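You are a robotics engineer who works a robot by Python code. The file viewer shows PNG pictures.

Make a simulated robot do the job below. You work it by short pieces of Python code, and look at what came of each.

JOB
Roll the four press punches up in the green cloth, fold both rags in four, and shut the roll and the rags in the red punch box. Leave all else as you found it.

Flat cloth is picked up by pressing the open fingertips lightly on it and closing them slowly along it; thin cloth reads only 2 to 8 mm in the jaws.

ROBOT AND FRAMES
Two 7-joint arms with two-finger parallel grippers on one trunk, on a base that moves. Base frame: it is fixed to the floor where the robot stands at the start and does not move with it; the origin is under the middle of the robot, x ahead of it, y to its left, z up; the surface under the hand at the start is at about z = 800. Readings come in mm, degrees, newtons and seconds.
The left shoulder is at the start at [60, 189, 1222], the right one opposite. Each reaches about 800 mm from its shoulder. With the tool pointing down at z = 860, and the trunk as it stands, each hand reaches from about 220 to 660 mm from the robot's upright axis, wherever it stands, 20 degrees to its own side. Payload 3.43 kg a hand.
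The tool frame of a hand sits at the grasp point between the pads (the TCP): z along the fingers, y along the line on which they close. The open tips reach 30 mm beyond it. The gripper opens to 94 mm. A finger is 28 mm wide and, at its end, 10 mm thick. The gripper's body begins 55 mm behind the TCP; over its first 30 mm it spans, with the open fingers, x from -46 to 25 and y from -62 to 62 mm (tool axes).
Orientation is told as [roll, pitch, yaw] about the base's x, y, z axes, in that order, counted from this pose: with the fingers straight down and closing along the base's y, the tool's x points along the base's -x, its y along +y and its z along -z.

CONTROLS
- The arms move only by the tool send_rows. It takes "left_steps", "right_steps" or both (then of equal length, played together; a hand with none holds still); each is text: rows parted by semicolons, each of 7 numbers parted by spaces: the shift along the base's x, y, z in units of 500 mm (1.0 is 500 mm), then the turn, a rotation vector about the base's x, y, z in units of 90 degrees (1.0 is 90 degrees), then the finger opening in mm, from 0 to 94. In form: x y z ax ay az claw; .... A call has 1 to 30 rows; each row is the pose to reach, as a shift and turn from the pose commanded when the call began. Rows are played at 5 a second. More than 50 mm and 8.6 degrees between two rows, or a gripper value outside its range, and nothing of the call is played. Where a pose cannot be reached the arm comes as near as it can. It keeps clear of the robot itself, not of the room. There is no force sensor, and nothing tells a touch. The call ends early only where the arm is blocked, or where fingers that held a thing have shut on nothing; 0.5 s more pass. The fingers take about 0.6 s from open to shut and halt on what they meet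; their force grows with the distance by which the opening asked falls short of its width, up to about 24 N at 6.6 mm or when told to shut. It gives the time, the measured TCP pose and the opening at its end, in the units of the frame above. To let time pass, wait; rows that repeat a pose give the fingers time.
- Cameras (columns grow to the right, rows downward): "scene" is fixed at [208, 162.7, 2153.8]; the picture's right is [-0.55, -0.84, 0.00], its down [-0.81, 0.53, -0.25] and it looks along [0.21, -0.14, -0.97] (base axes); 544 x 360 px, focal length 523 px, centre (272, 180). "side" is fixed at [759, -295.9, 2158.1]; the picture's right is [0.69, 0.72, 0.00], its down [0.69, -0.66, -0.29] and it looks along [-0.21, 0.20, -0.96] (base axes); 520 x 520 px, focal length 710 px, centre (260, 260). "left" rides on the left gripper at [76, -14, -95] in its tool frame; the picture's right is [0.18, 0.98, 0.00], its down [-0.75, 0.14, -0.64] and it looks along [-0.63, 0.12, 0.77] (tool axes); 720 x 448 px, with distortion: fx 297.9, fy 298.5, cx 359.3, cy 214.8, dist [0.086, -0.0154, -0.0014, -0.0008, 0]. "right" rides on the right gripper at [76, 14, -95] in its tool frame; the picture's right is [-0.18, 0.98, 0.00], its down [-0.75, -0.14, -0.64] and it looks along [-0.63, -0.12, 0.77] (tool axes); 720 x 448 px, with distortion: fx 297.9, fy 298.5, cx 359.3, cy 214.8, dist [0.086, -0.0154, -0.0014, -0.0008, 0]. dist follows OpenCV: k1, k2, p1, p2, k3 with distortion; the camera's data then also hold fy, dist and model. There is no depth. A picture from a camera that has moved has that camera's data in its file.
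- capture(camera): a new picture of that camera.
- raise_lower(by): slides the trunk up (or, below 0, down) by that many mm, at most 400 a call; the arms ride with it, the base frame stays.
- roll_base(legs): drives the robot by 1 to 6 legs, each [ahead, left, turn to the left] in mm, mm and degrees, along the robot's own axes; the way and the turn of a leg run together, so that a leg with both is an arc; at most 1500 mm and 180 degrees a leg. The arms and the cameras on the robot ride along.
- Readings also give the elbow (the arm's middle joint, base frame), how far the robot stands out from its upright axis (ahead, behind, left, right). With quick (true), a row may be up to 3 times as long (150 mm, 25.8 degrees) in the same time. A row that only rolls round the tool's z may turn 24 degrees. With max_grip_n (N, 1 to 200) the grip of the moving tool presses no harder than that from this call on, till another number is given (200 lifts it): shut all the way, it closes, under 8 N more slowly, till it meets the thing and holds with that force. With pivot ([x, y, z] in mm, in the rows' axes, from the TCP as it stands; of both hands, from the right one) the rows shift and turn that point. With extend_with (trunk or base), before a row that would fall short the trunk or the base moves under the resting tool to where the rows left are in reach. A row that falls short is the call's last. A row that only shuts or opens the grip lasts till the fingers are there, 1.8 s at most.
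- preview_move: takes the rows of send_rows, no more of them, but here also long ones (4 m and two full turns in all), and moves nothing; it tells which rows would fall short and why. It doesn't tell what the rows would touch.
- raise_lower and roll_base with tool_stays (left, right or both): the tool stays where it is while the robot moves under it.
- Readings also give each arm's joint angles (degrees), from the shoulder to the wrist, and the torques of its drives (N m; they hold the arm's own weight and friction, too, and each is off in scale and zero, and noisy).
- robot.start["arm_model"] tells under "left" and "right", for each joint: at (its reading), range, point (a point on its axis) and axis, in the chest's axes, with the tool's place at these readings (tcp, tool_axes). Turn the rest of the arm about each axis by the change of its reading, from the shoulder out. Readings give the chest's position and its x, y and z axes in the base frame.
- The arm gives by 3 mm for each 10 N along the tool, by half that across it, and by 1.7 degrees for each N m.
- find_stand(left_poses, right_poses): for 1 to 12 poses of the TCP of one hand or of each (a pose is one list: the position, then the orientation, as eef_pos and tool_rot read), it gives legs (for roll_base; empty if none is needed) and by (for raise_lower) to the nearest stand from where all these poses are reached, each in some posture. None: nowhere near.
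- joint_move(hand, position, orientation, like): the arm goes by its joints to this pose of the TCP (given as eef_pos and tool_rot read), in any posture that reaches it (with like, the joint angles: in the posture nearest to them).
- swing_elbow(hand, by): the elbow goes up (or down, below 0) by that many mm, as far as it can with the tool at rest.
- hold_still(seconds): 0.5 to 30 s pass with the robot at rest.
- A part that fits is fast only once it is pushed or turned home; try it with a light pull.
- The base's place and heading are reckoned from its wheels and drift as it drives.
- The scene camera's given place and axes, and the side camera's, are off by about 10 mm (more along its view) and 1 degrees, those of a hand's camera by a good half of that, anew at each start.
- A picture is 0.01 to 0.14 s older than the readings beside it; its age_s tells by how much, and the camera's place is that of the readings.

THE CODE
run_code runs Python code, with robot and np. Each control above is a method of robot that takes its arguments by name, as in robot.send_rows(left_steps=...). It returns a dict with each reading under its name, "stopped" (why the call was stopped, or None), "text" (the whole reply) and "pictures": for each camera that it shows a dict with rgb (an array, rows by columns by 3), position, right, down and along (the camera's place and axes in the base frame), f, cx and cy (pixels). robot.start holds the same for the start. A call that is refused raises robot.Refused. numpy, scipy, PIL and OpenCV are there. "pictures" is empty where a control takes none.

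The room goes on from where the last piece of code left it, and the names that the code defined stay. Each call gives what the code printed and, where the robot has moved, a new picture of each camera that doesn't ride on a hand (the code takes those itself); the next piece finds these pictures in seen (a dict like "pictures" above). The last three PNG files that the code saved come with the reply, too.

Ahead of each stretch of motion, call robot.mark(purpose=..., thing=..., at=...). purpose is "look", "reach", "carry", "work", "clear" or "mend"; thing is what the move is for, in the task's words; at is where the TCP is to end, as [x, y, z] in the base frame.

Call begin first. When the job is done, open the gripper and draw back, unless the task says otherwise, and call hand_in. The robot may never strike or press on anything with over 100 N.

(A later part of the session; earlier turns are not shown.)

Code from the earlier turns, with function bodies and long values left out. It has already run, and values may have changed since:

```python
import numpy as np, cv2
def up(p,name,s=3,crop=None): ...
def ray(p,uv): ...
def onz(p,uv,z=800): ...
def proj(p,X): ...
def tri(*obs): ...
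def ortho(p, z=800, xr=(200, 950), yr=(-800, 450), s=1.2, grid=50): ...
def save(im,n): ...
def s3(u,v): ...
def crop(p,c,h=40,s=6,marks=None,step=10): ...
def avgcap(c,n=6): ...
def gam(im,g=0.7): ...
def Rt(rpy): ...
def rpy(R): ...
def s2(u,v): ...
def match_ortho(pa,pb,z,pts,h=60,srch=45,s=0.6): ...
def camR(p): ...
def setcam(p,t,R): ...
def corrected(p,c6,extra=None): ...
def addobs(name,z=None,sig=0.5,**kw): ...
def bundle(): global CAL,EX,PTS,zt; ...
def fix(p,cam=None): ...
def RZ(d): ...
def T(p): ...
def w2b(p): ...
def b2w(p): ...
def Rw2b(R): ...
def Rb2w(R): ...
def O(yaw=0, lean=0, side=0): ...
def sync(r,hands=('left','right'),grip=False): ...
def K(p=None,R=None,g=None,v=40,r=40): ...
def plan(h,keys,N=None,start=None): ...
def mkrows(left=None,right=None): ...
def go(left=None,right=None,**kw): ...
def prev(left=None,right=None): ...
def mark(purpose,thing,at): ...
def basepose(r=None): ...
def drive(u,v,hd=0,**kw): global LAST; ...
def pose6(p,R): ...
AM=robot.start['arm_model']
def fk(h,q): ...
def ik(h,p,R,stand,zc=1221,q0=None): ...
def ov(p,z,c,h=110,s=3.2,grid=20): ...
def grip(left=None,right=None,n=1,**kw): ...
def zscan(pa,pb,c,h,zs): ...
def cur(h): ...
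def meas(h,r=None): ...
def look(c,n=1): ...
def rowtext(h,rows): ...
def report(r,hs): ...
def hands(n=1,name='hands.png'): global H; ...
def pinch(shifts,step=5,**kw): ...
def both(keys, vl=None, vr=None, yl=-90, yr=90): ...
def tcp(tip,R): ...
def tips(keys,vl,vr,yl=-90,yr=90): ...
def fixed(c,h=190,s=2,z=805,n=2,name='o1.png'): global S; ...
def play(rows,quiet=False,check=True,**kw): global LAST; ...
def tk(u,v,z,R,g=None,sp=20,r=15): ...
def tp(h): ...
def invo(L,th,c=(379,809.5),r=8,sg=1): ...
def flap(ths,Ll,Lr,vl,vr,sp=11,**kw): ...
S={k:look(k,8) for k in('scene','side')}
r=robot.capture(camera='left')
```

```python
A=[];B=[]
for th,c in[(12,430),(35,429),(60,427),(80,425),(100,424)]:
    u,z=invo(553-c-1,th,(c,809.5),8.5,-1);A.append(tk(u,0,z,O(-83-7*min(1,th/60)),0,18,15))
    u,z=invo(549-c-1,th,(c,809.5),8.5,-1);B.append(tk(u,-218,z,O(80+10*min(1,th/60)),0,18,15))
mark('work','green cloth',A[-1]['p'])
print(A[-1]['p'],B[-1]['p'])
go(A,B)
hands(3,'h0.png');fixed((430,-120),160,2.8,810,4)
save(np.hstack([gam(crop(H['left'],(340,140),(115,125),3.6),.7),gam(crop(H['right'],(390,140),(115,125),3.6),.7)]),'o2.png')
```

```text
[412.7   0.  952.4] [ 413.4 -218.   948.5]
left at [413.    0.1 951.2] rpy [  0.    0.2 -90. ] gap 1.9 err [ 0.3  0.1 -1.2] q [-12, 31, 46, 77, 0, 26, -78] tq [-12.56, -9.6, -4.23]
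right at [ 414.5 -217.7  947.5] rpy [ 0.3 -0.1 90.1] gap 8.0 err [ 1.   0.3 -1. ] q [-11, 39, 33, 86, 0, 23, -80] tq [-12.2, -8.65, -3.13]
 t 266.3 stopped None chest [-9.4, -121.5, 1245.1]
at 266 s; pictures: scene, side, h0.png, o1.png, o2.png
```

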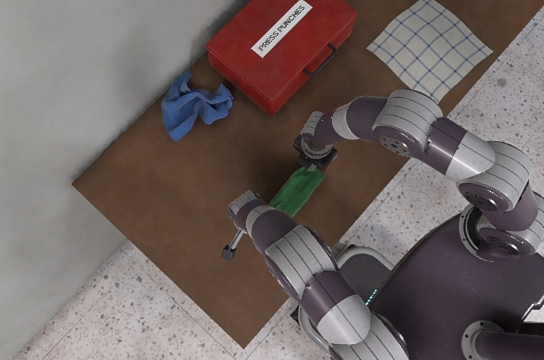

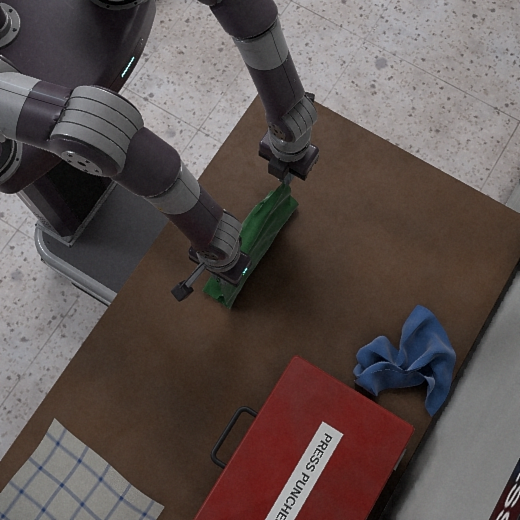

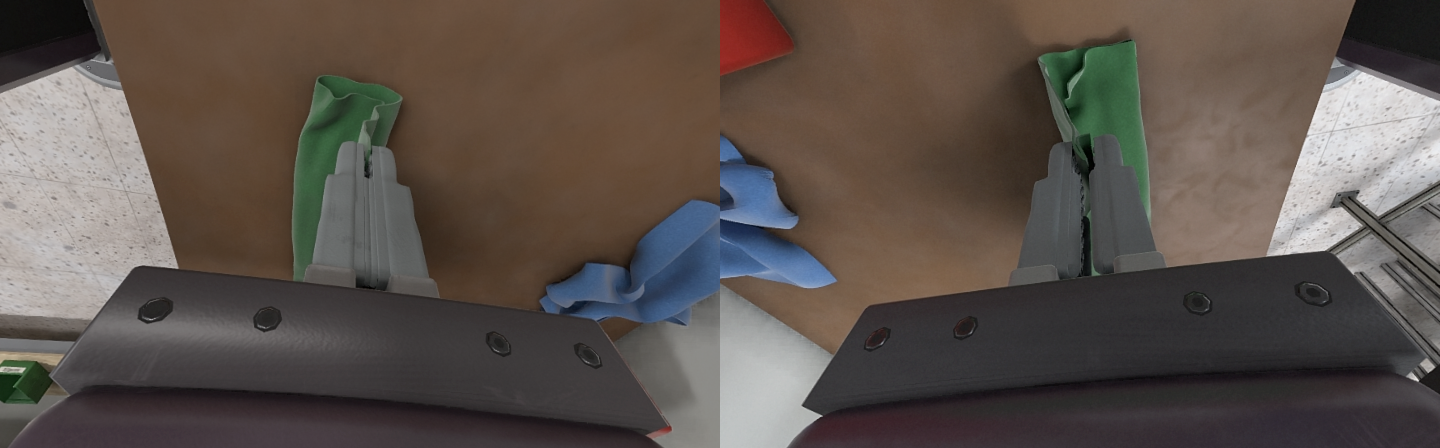

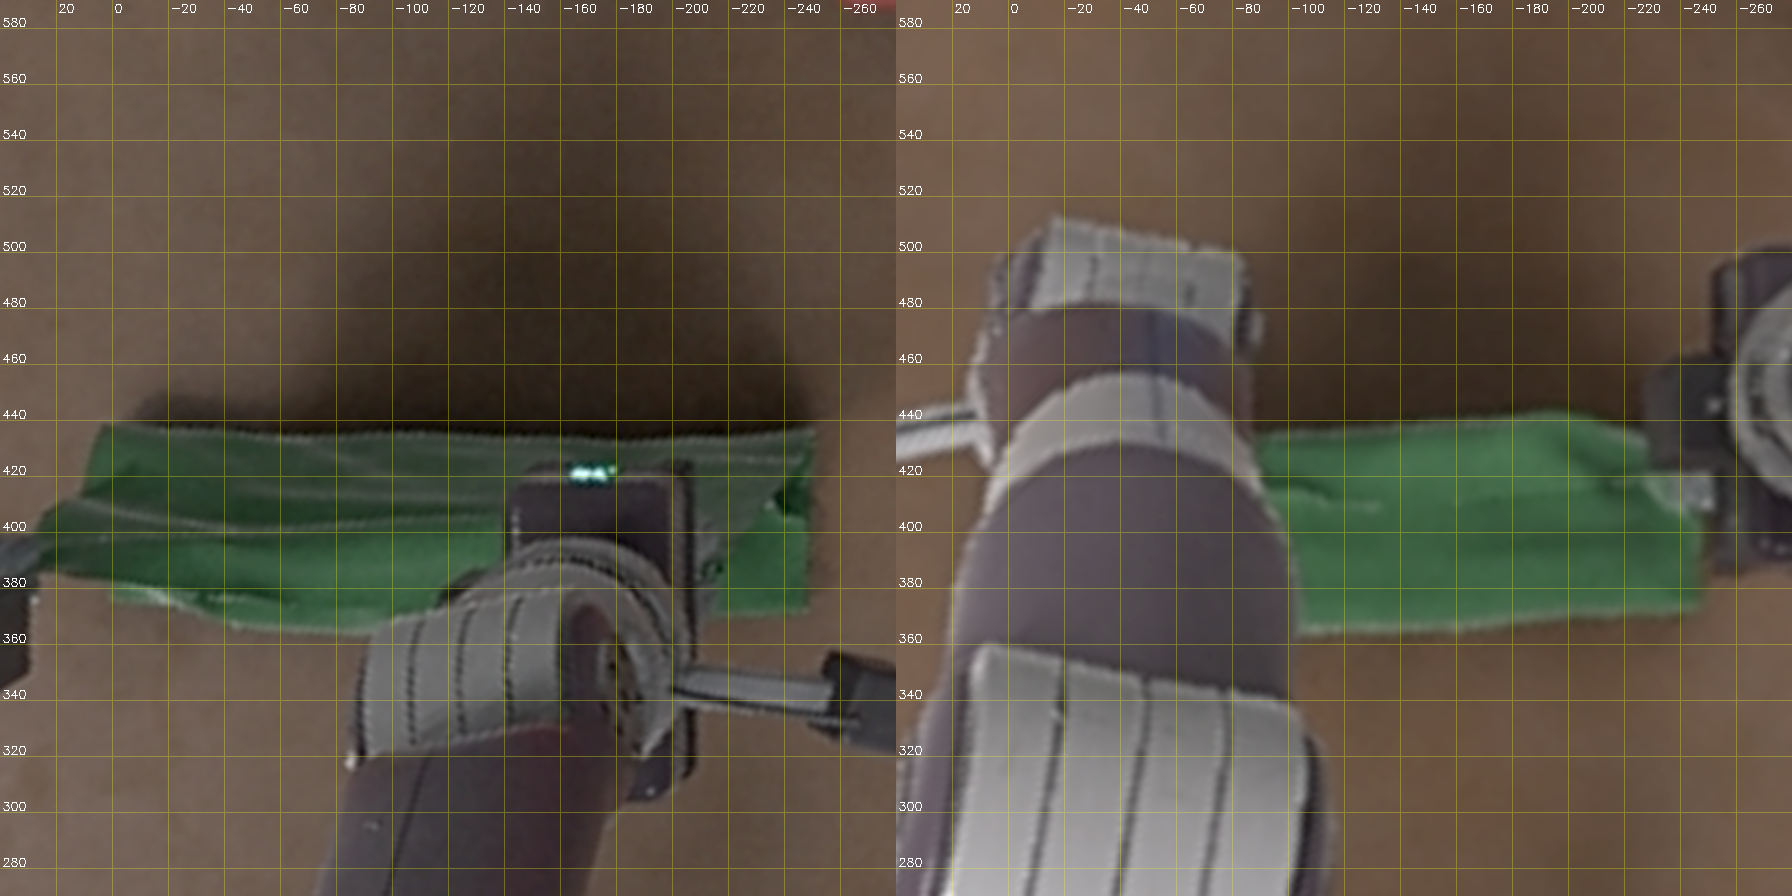

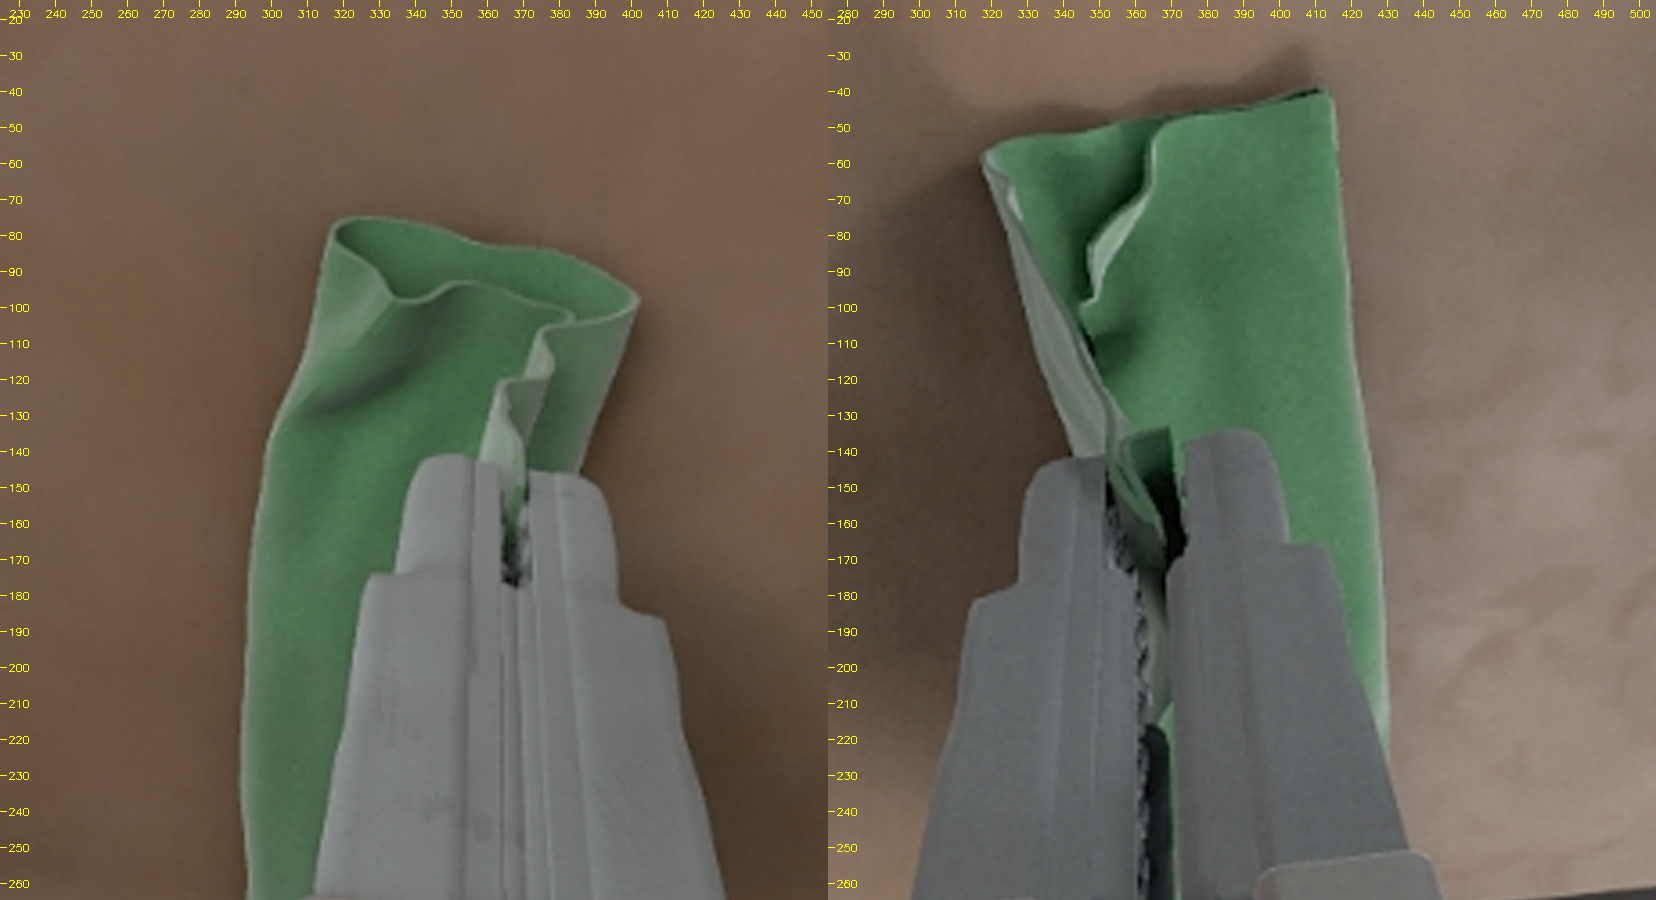

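```python
A=[];B=[]
for th,dl in[(115,5),(135,7),(155,8)]:
    u,z=invo(128+dl,th,(424,809.5),8.5,-1);A.append(tk(u,0,z,O(-90),0,14,15))
    u,z=invo(124+dl-1,th,(424,809.5),8.5,-1);B.append(tk(u,-219,z,O(90),0,14,15))
mark('work','green cloth',A[-1]['p'])
print(A[-1]['p'],B[-1]['p'])
go(A,B)
hands(3,'h0.png');fixed((400,-120),160,2.8,810,4)
save(np.hstack([gam(crop(H['left'],(420,140),(125,125),3.6),.7),gam(crop(H['right'],(310,140),(125,125),3.6),.7)]),'o2.png')
```

```text
[325.2   0.  895. ] [ 329.7 -219.   892.8]
left at [325.3  -0.2 893.7] rpy [ -0.    0.1 -90. ] gap 1.9 err [ 0.1 -0.2 -1.3] q [-15, 29, 57, 86, -1, 8, -74] tq [-11.69, -7.27, -2.39]
right at [ 330.4 -217.6  892.1] rpy [ 0.3 -0.2 90.3] gap 8.0 err [ 0.7  1.4 -0.7] q [-14, 38, 43, 94, 2, 5, -79] tq [-11.38, -6.67, -0.86]
 t 268.6 stopped None chest [-9.6, -121.6, 1245.2]
at 269 s; pictures: scene, side, h0.png, o1.png, o2.png
```

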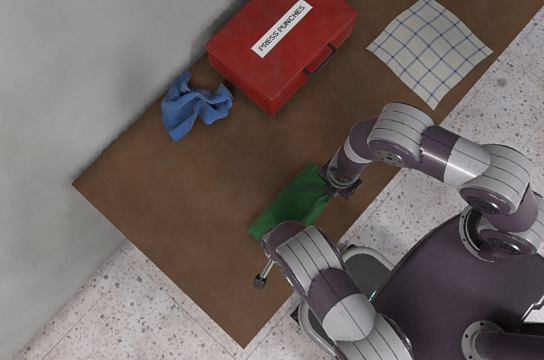

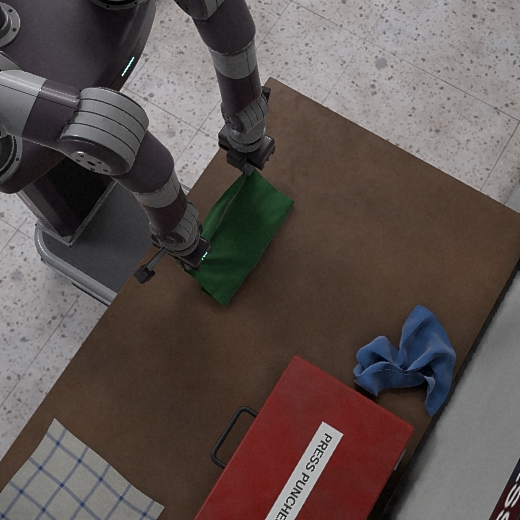

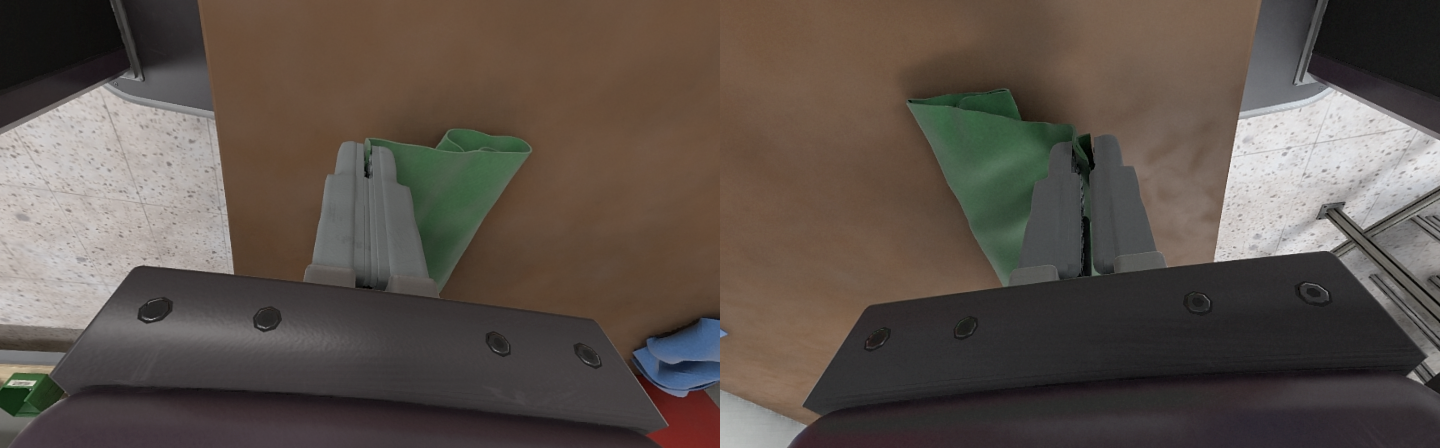

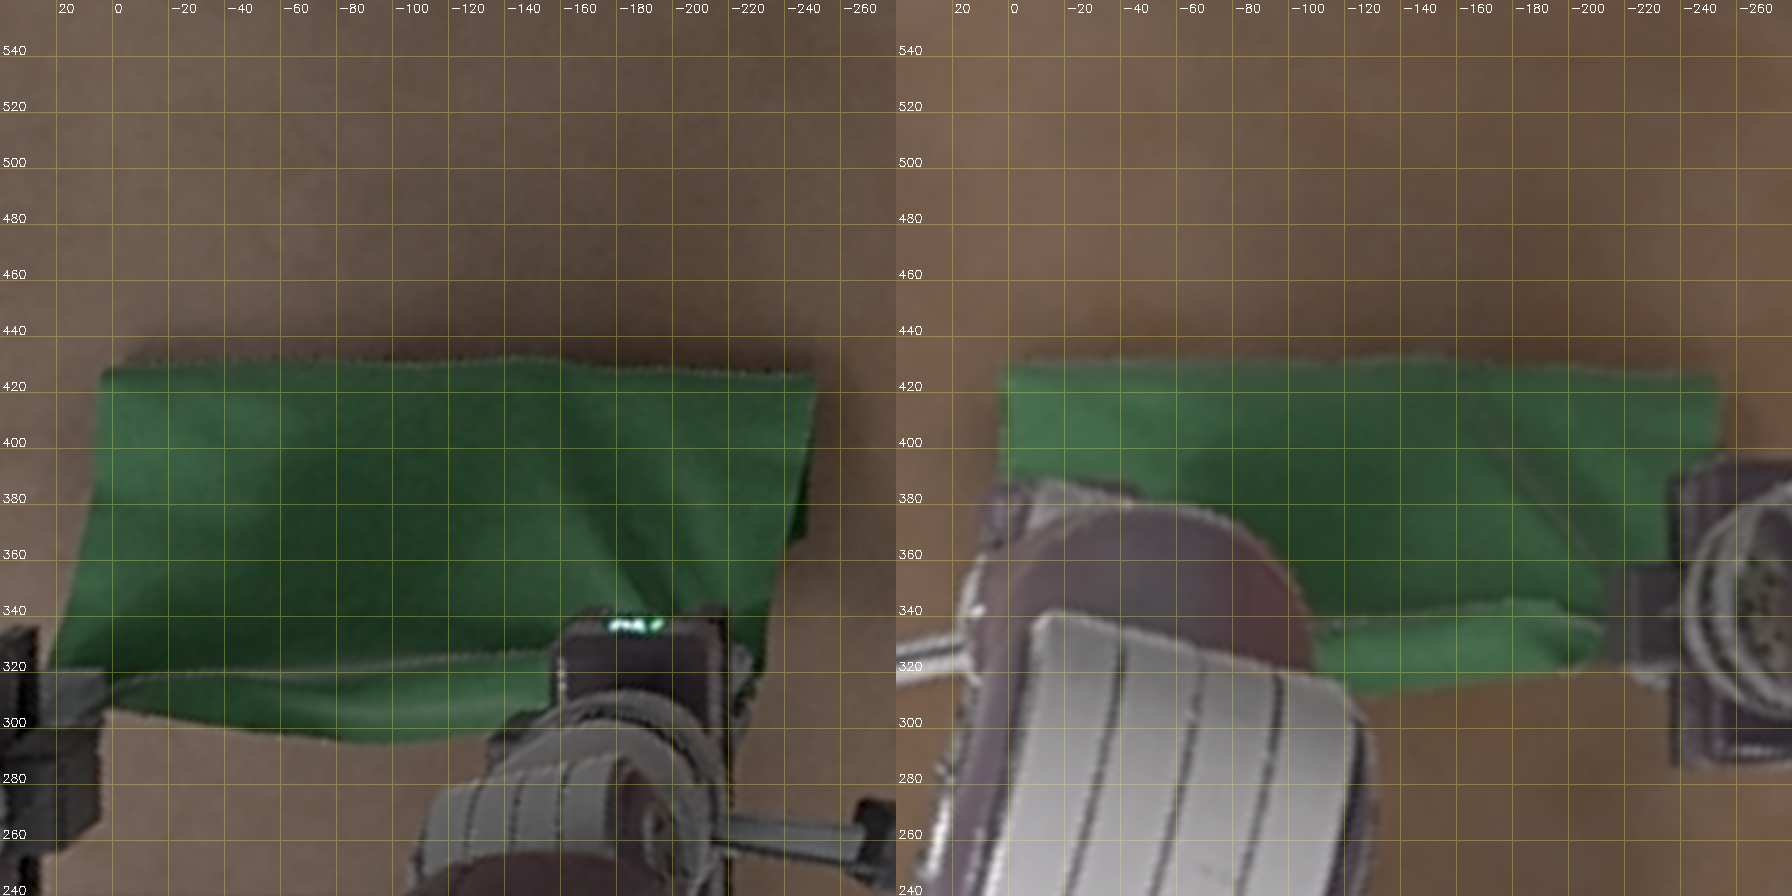

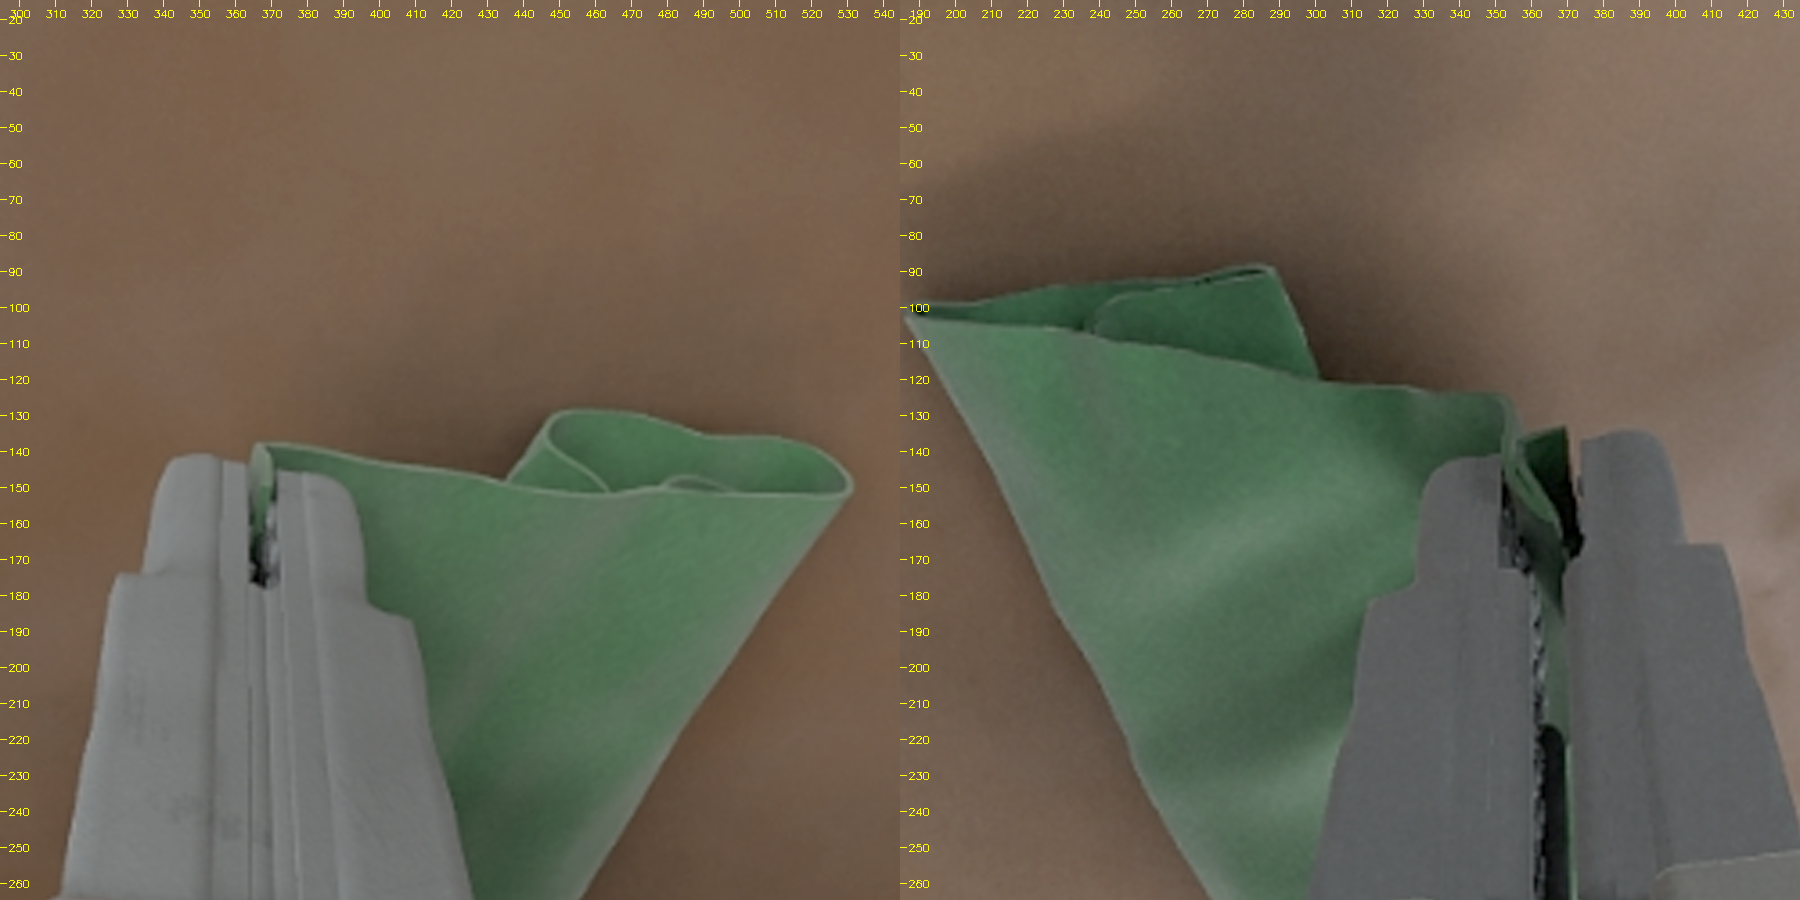

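```python
A=[tk(317,0,838,O(-90),0,12,12),tk(316,0,807,O(-90),0,10)]
B=[tk(322,-220,836,O(90),0,12,12),tk(321,-221,807,O(90),0,10)]
mark('work','green cloth',A[-1]['p'])
go(A,B)
grip(left=24,right=28,quiet=True)
mark('clear','green cloth',(400,-220,900))
go([tk(311,0,835,O(-90),24,16,14),tk(385,-15,875,O(-90),50,30)],[tk(316,-221,835,O(90),28,16,14),tk(385,-228,875,O(90),50,30)])
hands(4,'h0.png');fixed((380,-120),160,2.8,810,6)
save(gam(np.hstack([ortho(H['left'],810,(280,460),(-130,40),4.8,10),ortho(H['right'],810,(280,460),(-280,-110),4.8,10)]),.6),'o2.png')
```

```text
left at [315.5  -0.1 836.7] rpy [  0.    0.  -89.9] gap 1.9 err [-0.5 -0.1 -0.3] q [-16, 39, 61, 77, -2, 3, -73] tq [-10.4, -6.83, -2.24]
right at [ 321.7 -220.4  837.6] rpy [ 0.3  0.1 90.3] gap 8.0 err [0.7 0.6 0.6] q [-14, 52, 38, 92, 1, -2, -78] tq [-10.4, -5.18, -0.34]
 t 270.5 stopped None chest [-9.9, -121.7, 1247.2]
left at [385.8 -15.3 903.7] rpy [  0.    0.1 -90. ] gap 49.9 err [ 0.8 -0.3 -1.3] q [-15, 35, 51, 75, 0, 18, -75] tq [-13.09, -8.42, -3.02]
right at [ 385.7 -227.4  904.8] rpy [ 0.4  0.  90.3] gap 49.9 err [ 0.7  0.6 -0.2] q [-10, 46, 30, 91, 0, 13, -80] tq [-12.82, -7.23, -1.74]
 t 272.7 stopped None chest [-9.3, -121.5, 1246.9]
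at 273 s; pictures: scene, side, h0.png, o1.png, o2.png
```

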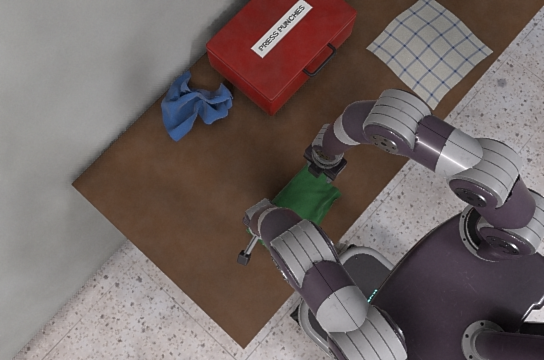

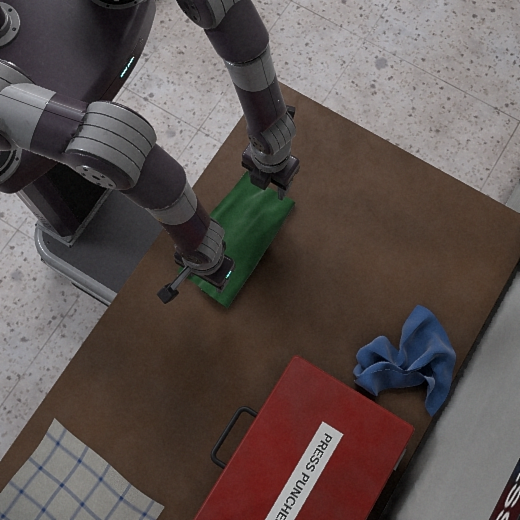

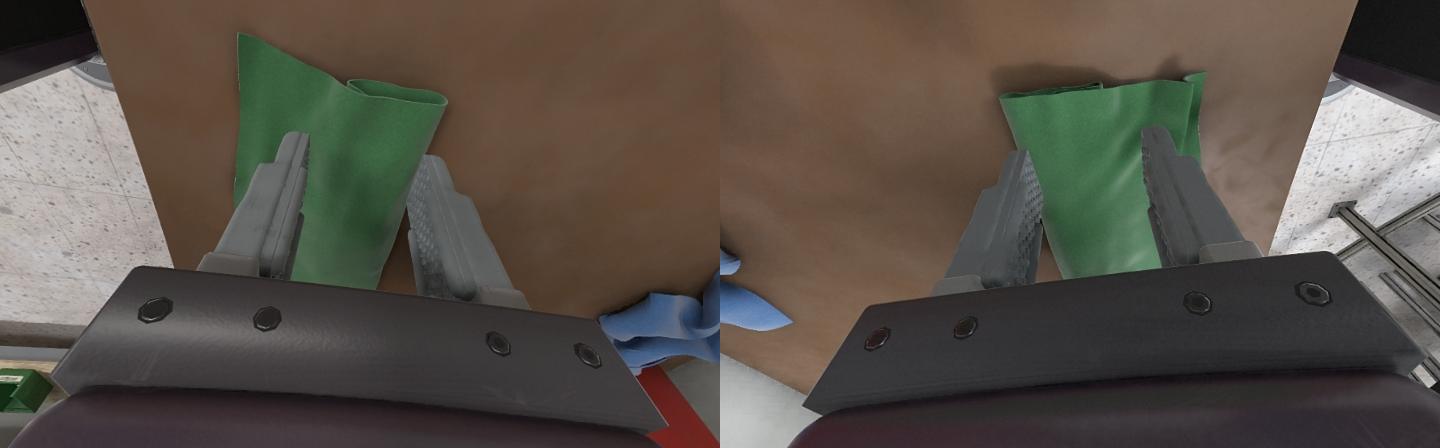

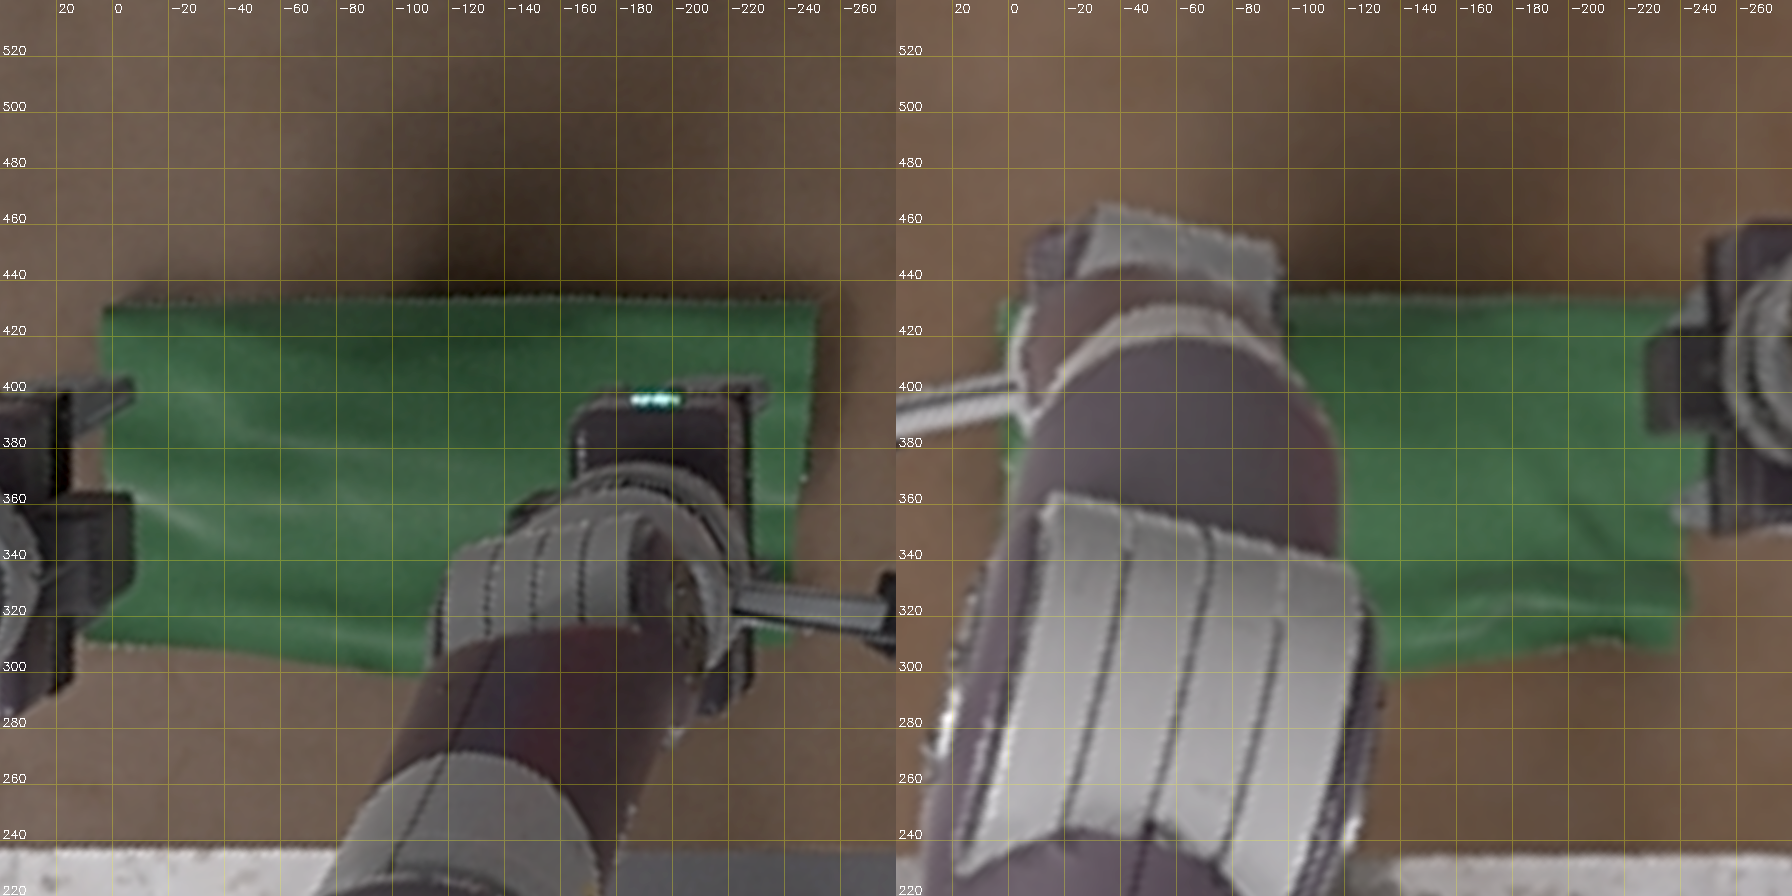

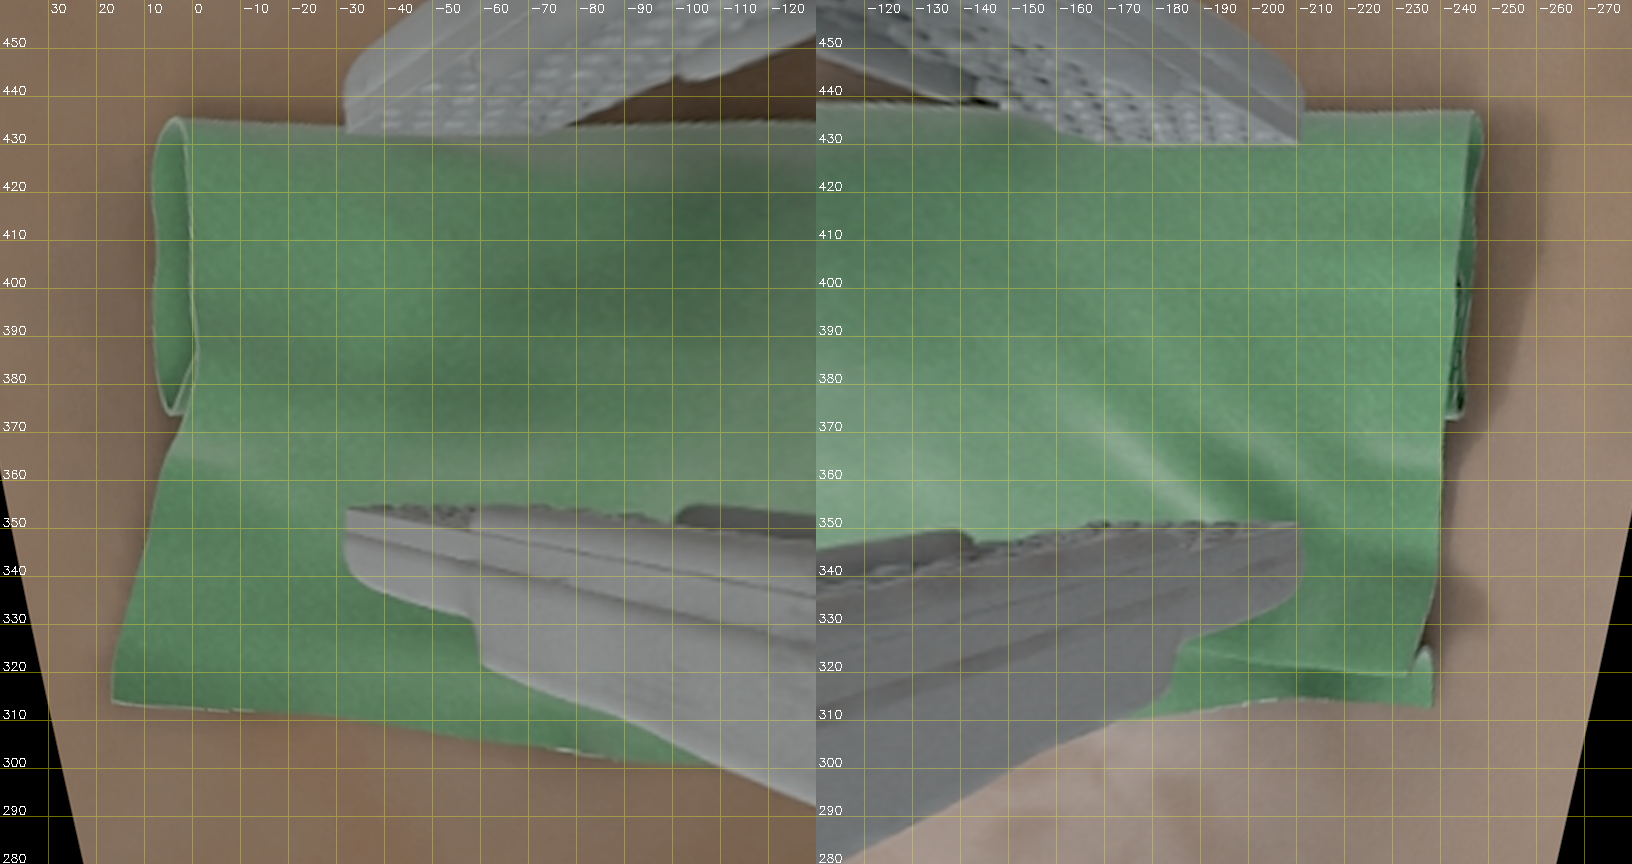

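```python
print(AM['right']['range'])
def barpos(a,hinge=(831,900),bar=(565,914.5)):
    d=np.array(bar)-hinge;c,s=np.cos(np.radians(a)),np.sin(np.radians(a))
    return np.array(hinge)+np.array([c*d[0]+s*d[1],-s*d[0]+c*d[1]])
for st in[(50,-235,0),(90,-235,0)]:
  q=None;print(st)
  for a,l in[(0,50),(15,52),(30,56),(50,62),(70,68),(90,72),(100,74),(108,76)]:
    u,z=barpos(a);R=O(90,l);p=np.array([u,-448,z])-17*R[:,2]
    e,q=ik('right',p,R,st,1247,q);print(a,l,round(u),round(z),e,q)
S={k:look(k,6) for k in('scene','side')}
save(gam(np.hstack([crop(S['scene'],(285,58),(85,60),5),crop(S['side'],(320,430),(110,75),4)]),.7),'o1.png')
```

```text
[[-129.0, 129.0], [-18.0, 155.0], [-26.0, 95.0], [2.0, 147.0], [-164.0, 164.0], [-115.0, 55.0], [-172.0, 172.0]]
(50, -235, 0)
0 50 565 914 0.0 [  5.  39.  53.  89.  -5. -51. -90.]
15 52 578 983 0.0 [  5.  28.  50.  97.  -5. -47. -90.]
30 56 608 1046 0.0 [  4.  19.  50.  96.  -5. -41. -88.]
50 62 671 1113 0.0 [  4.  20.  43.  90.  -6. -34. -87.]
70 68 754 1155 0.0 [  3.  14.  92.  10. 144.   5. 125.]
90 72 846 1166 0.0 [  3.  44.  50.  21. 160.   7. 109.]
100 74 891 1159 0.0 [  2.  66.  29.  12. 100.   2. 169.]
108 76 927 1149 10.9 [   2.   95.  -12.   19.   49.    3. -140.]
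(90, -235, 0)
0 50 565 914 1.8 [  5.  14.  92.  67.  -6. -43. -89.]
15 52 578 983 0.0 [  5.   1.  87.  79.  -6. -40. -88.]
30 56 608 1046 0.0 [  5.  -3.  77.  86.  -7. -37. -87.]
50 62 671 1113 0.0 [  4.   0.  68.  81.  -7. -32. -86.]
70 68 754 1155 0.0 [  3.  18.  48.  77.  -6. -31. -86.]
90 72 846 1166 0.0 [  3.  32.  52.  42.  -8. -18. -83.]
100 74 891 1159 0.0 [  2.  48.  39.  33. -10. -14. -81.]
108 76 927 1149 0.0 [  2.  65.  30.  17. -17.  -8. -73.]
at 273 s; pictures: o1.png
```

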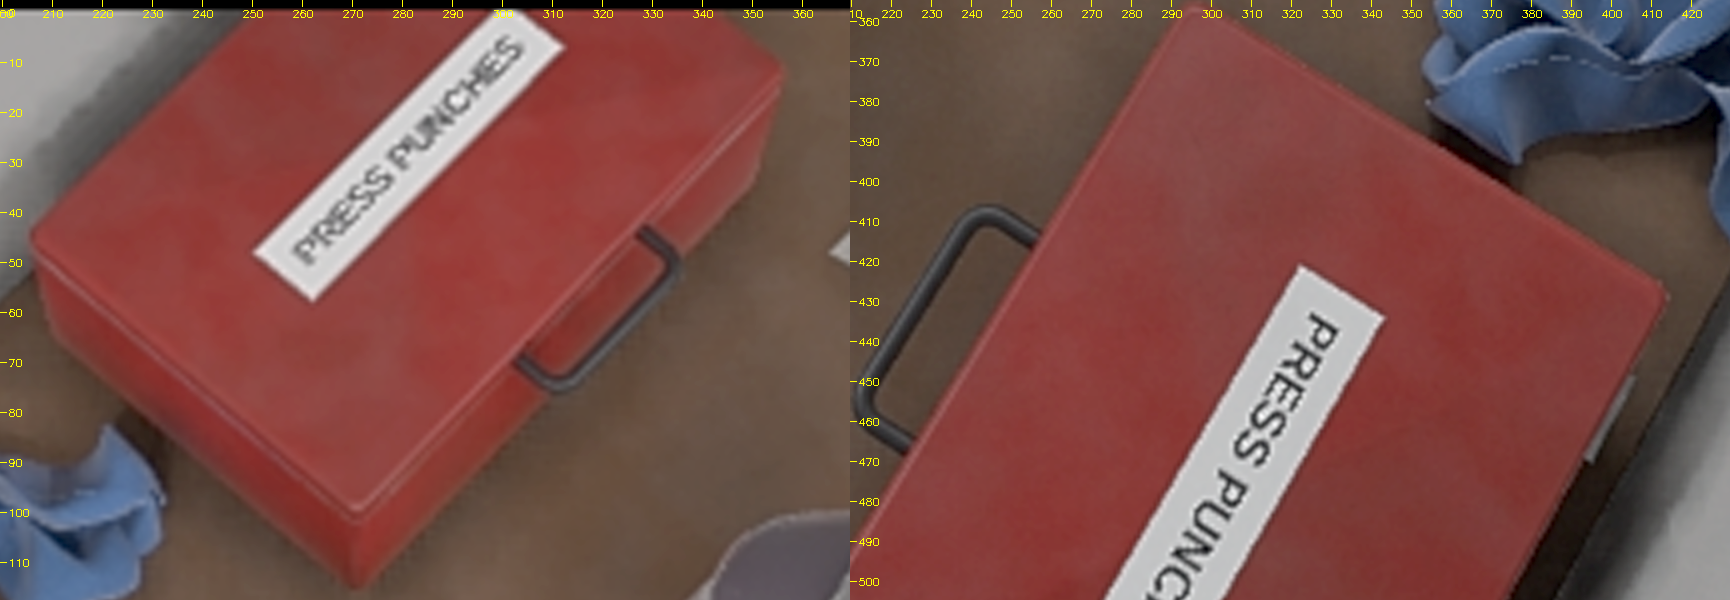

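```python
mark('reach','red punch box',(520,-448,955))
go([K((370,-10,930),O(-90),50,v=30)],[K((380,-260,935),O(90,15),40,v=35,r=30),K((385,-319,960),O(90,48),34,v=35)])
drive(94,-235)
hands(4,'h0.png');fixed((620,-400),240,1.9,914,4)
save(gam(ortho(H['right'],914.5,(520,680),(-540,-340),4.5,10),.7),'o2.png')
```

```text
right hand would fall short: row 5, 6, 7, 8 (row 5: joint 3, 5 at its end (1 is at the shoulder); short by 8.0 mm and 4.0 degrees; another posture of the arm reaches the last pose; with extend_with the robot looks for a place from which the rows are in reach)
Traceback (most recent call last):
  File "code102", line 2, in <module>
    go([K((370,-10,930),O(-90),50,v=30)],[K((380,-260,935),O(90,15),40,v=35,r=30),K((385,-319,960),O(90,48),34,v=35)])
    ~~^^^^^^^^^^^^^^^^^^^^^^^^^^^^^^^^^^^^^^^^^^^^^^^^^^^^^^^^^^^^^^^^^^^^^^^^^^^^^^^^^^^^^^^^^^^^^^^^^^^^^^^^^^^^^^^^
  File "code8", line 72, in go
    def go(left=None,right=None,**kw): return play(mkrows(left,right),**kw)
                                              ~~~~^^^^^^^^^^^^^^^^^^^^^^^^^
  File "code29", line 9, in play
    if 'every row is in reach' not in pv['text']: print(pv['text']);raise RuntimeError('preview')
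                                                                    ^^^^^^^^^^^^^^^^^^^^^^^^^^^^^
RuntimeError: preview
at 273 s; pictures: scene, side
```

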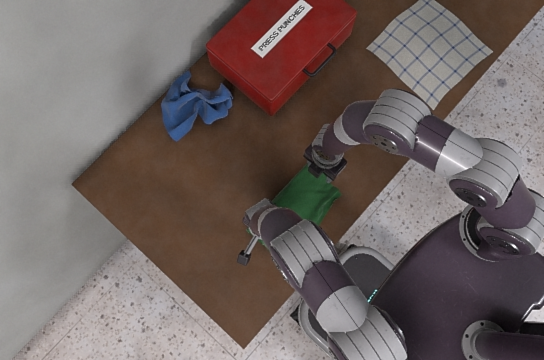

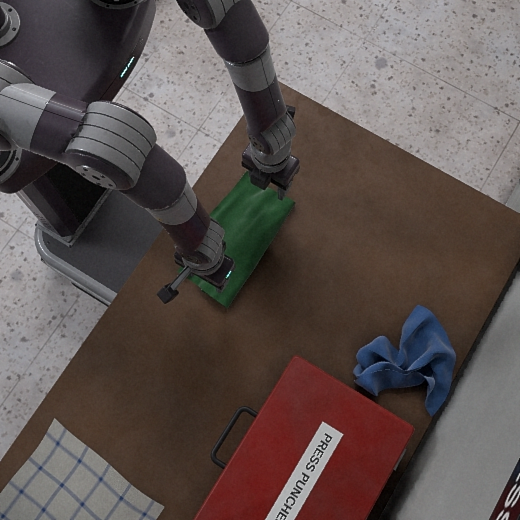

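```python
def barpos(a,hinge=(831,910),bar=(565,914.5)):
    d=np.array(bar)-hinge;c,s=np.cos(np.radians(a)),np.sin(np.radians(a))
    return np.array(hinge)+np.array([c*d[0]+s*d[1],-s*d[0]+c*d[1]])
for st,zc in[((50,-259,0),1247),((70,-259,0),1247),((70,-259,0),1300)]:
  q=None;print(st,zc)
  for a,l,back in[(0,58,40),(0,58,0),(15,60,0),(40,62,0),(70,64,0),(90,64,0),(100,66,0),(106,68,0)]:
    u,z=barpos(a);R=O(90,l);p=np.array([u,-448,z])-(12+back)*R[:,2]
    e,q=ik('right',p,R,st,zc,q);print(a,l,round(u),round(z),e,q)
```

```text
(50, -259, 0) 1247
0 58 565 914 0.0 [ -0.  16.  92.  68.   0. -54. -90.]
0 58 565 914 1.9 [ -0.  28.  86.  60.   0. -52. -90.]
15 60 575 983 0.2 [ -0.   8.  92.  64.   0. -44. -90.]
40 62 630 1084 0.0 [ -0.  18.  48.  95.   0. -43. -90.]
70 64 744 1161 0.0 [ -0.  11.  88.  16. 158.  -0. 112.]
90 64 836 1176 0.0 [ -0.  44.  35.  37. 161.  -0. 109.]
100 66 882 1171 0.2 [ -0.  67.  27.   5.  -0.  16. -90.]
106 68 909 1164 4.4 [ -0.  90. -12.  20.  -0.  14. -90.]
(70, -259, 0) 1247
0 58 565 914 2.7 [ -0.  14.  92.  73.   0. -56. -90.]
0 58 565 914 0.0 [ -0.  24.  91.  61.   0. -53. -90.]
15 60 575 983 0.7 [ -0.  29.  57.  97.   0. -63. -90.]
40 62 630 1084 0.0 [ -0.  14.  52.  97.   0. -45. -90.]
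70 64 744 1161 0.0 [ -0.  25.  35.  81.   0. -24. -90.]
90 64 836 1176 1.8 [  0.  36.  46.  36. 161.   1. 109.]
100 66 882 1171 0.0 [ -0.  55.  23.  36. 161.  -0. 109.]
106 68 909 1164 0.1 [ -0.  77. -10.  45. 161.  -0. 109.]
(70, -259, 0) 1300
0 58 565 914 0.0 [ -0.  32.  88.  63.   0. -62. -90.]
0 58 565 914 0.0 [ -0.  43.  81.  57.   0. -59. -90.]
15 60 575 983 0.1 [ -0.  21.  92.  60.   0. -53. -90.]
40 62 630 1084 0.7 [ -0.  25.  51.  94.   0. -52. -90.]
70 64 744 1161 0.5 [ -0.  31.  37.  79.   0. -31. -90.]
90 64 836 1176 0.3 [ -0.  41.  61.  14. 161.  -1. 109.]
100 66 882 1171 0.0 [ -0.  60.  34.  20. 161.  -0. 109.]
106 68 909 1164 0.0 [ -0.  76.  10.  26. 113.  -0. 157.]
at 273 s; pictures: none, as the robot has not moved
```

```python
mark('reach','red punch box',(515,-448,950))
drive(68,-259)
b,hd=basepose();vs=b[1]-189+np.sin(np.radians(hd))*450;print(vs)
Rk=[K((490,vs,935),O(90+hd,0),40,v=30,r=8),K((512,vs,950),O(90+hd,55),32,v=30)]
prev(None,Rk)
go(None,Rk)
hands(4,'h0.png');fixed((620,-400),240,1.9,914,4)
save(gam(ortho(H['right'],914.5,(520,680),(-540,-340),4.5,10),.7),'o2.png')
```

```text
base (array([  72.5, -260.3]), np.float64(-0.15000000000000036)) None
left at [ 493.5 -168.8  903.3] rpy [  0.    0.1 -90. ] gap 49.9 err [0. 0. 0.] q [-15, 35, 51, 75, 0, 18, -75] tq [-13.61, -8.22, -2.6]
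right at [ 493.3 -380.9  904. ] rpy [ 0.4  0.  90.2] gap 49.9 err [0. 0. 0.] q [-10, 46, 30, 91, 0, 13, -80] tq [-12.82, -7.25, -1.71]
 t 274.7 stopped None chest [134.8, -241.8, 1246.9]
-450.43633288042986
11 rows: every row is in reach
right at [ 511.2 -449.7  950.9] rpy [-54.8   0.   90. ] gap 32.0 err [-0.8  0.8  0.9] q [1, 34, 59, 101, -1, -69, -90] tq [-9.7, -6.04, -0.78]
 t 277.5 stopped None chest [133.4, -241.1, 1247.2]
at 278 s; pictures: scene, side, h0.png, o1.png, o2.png
```

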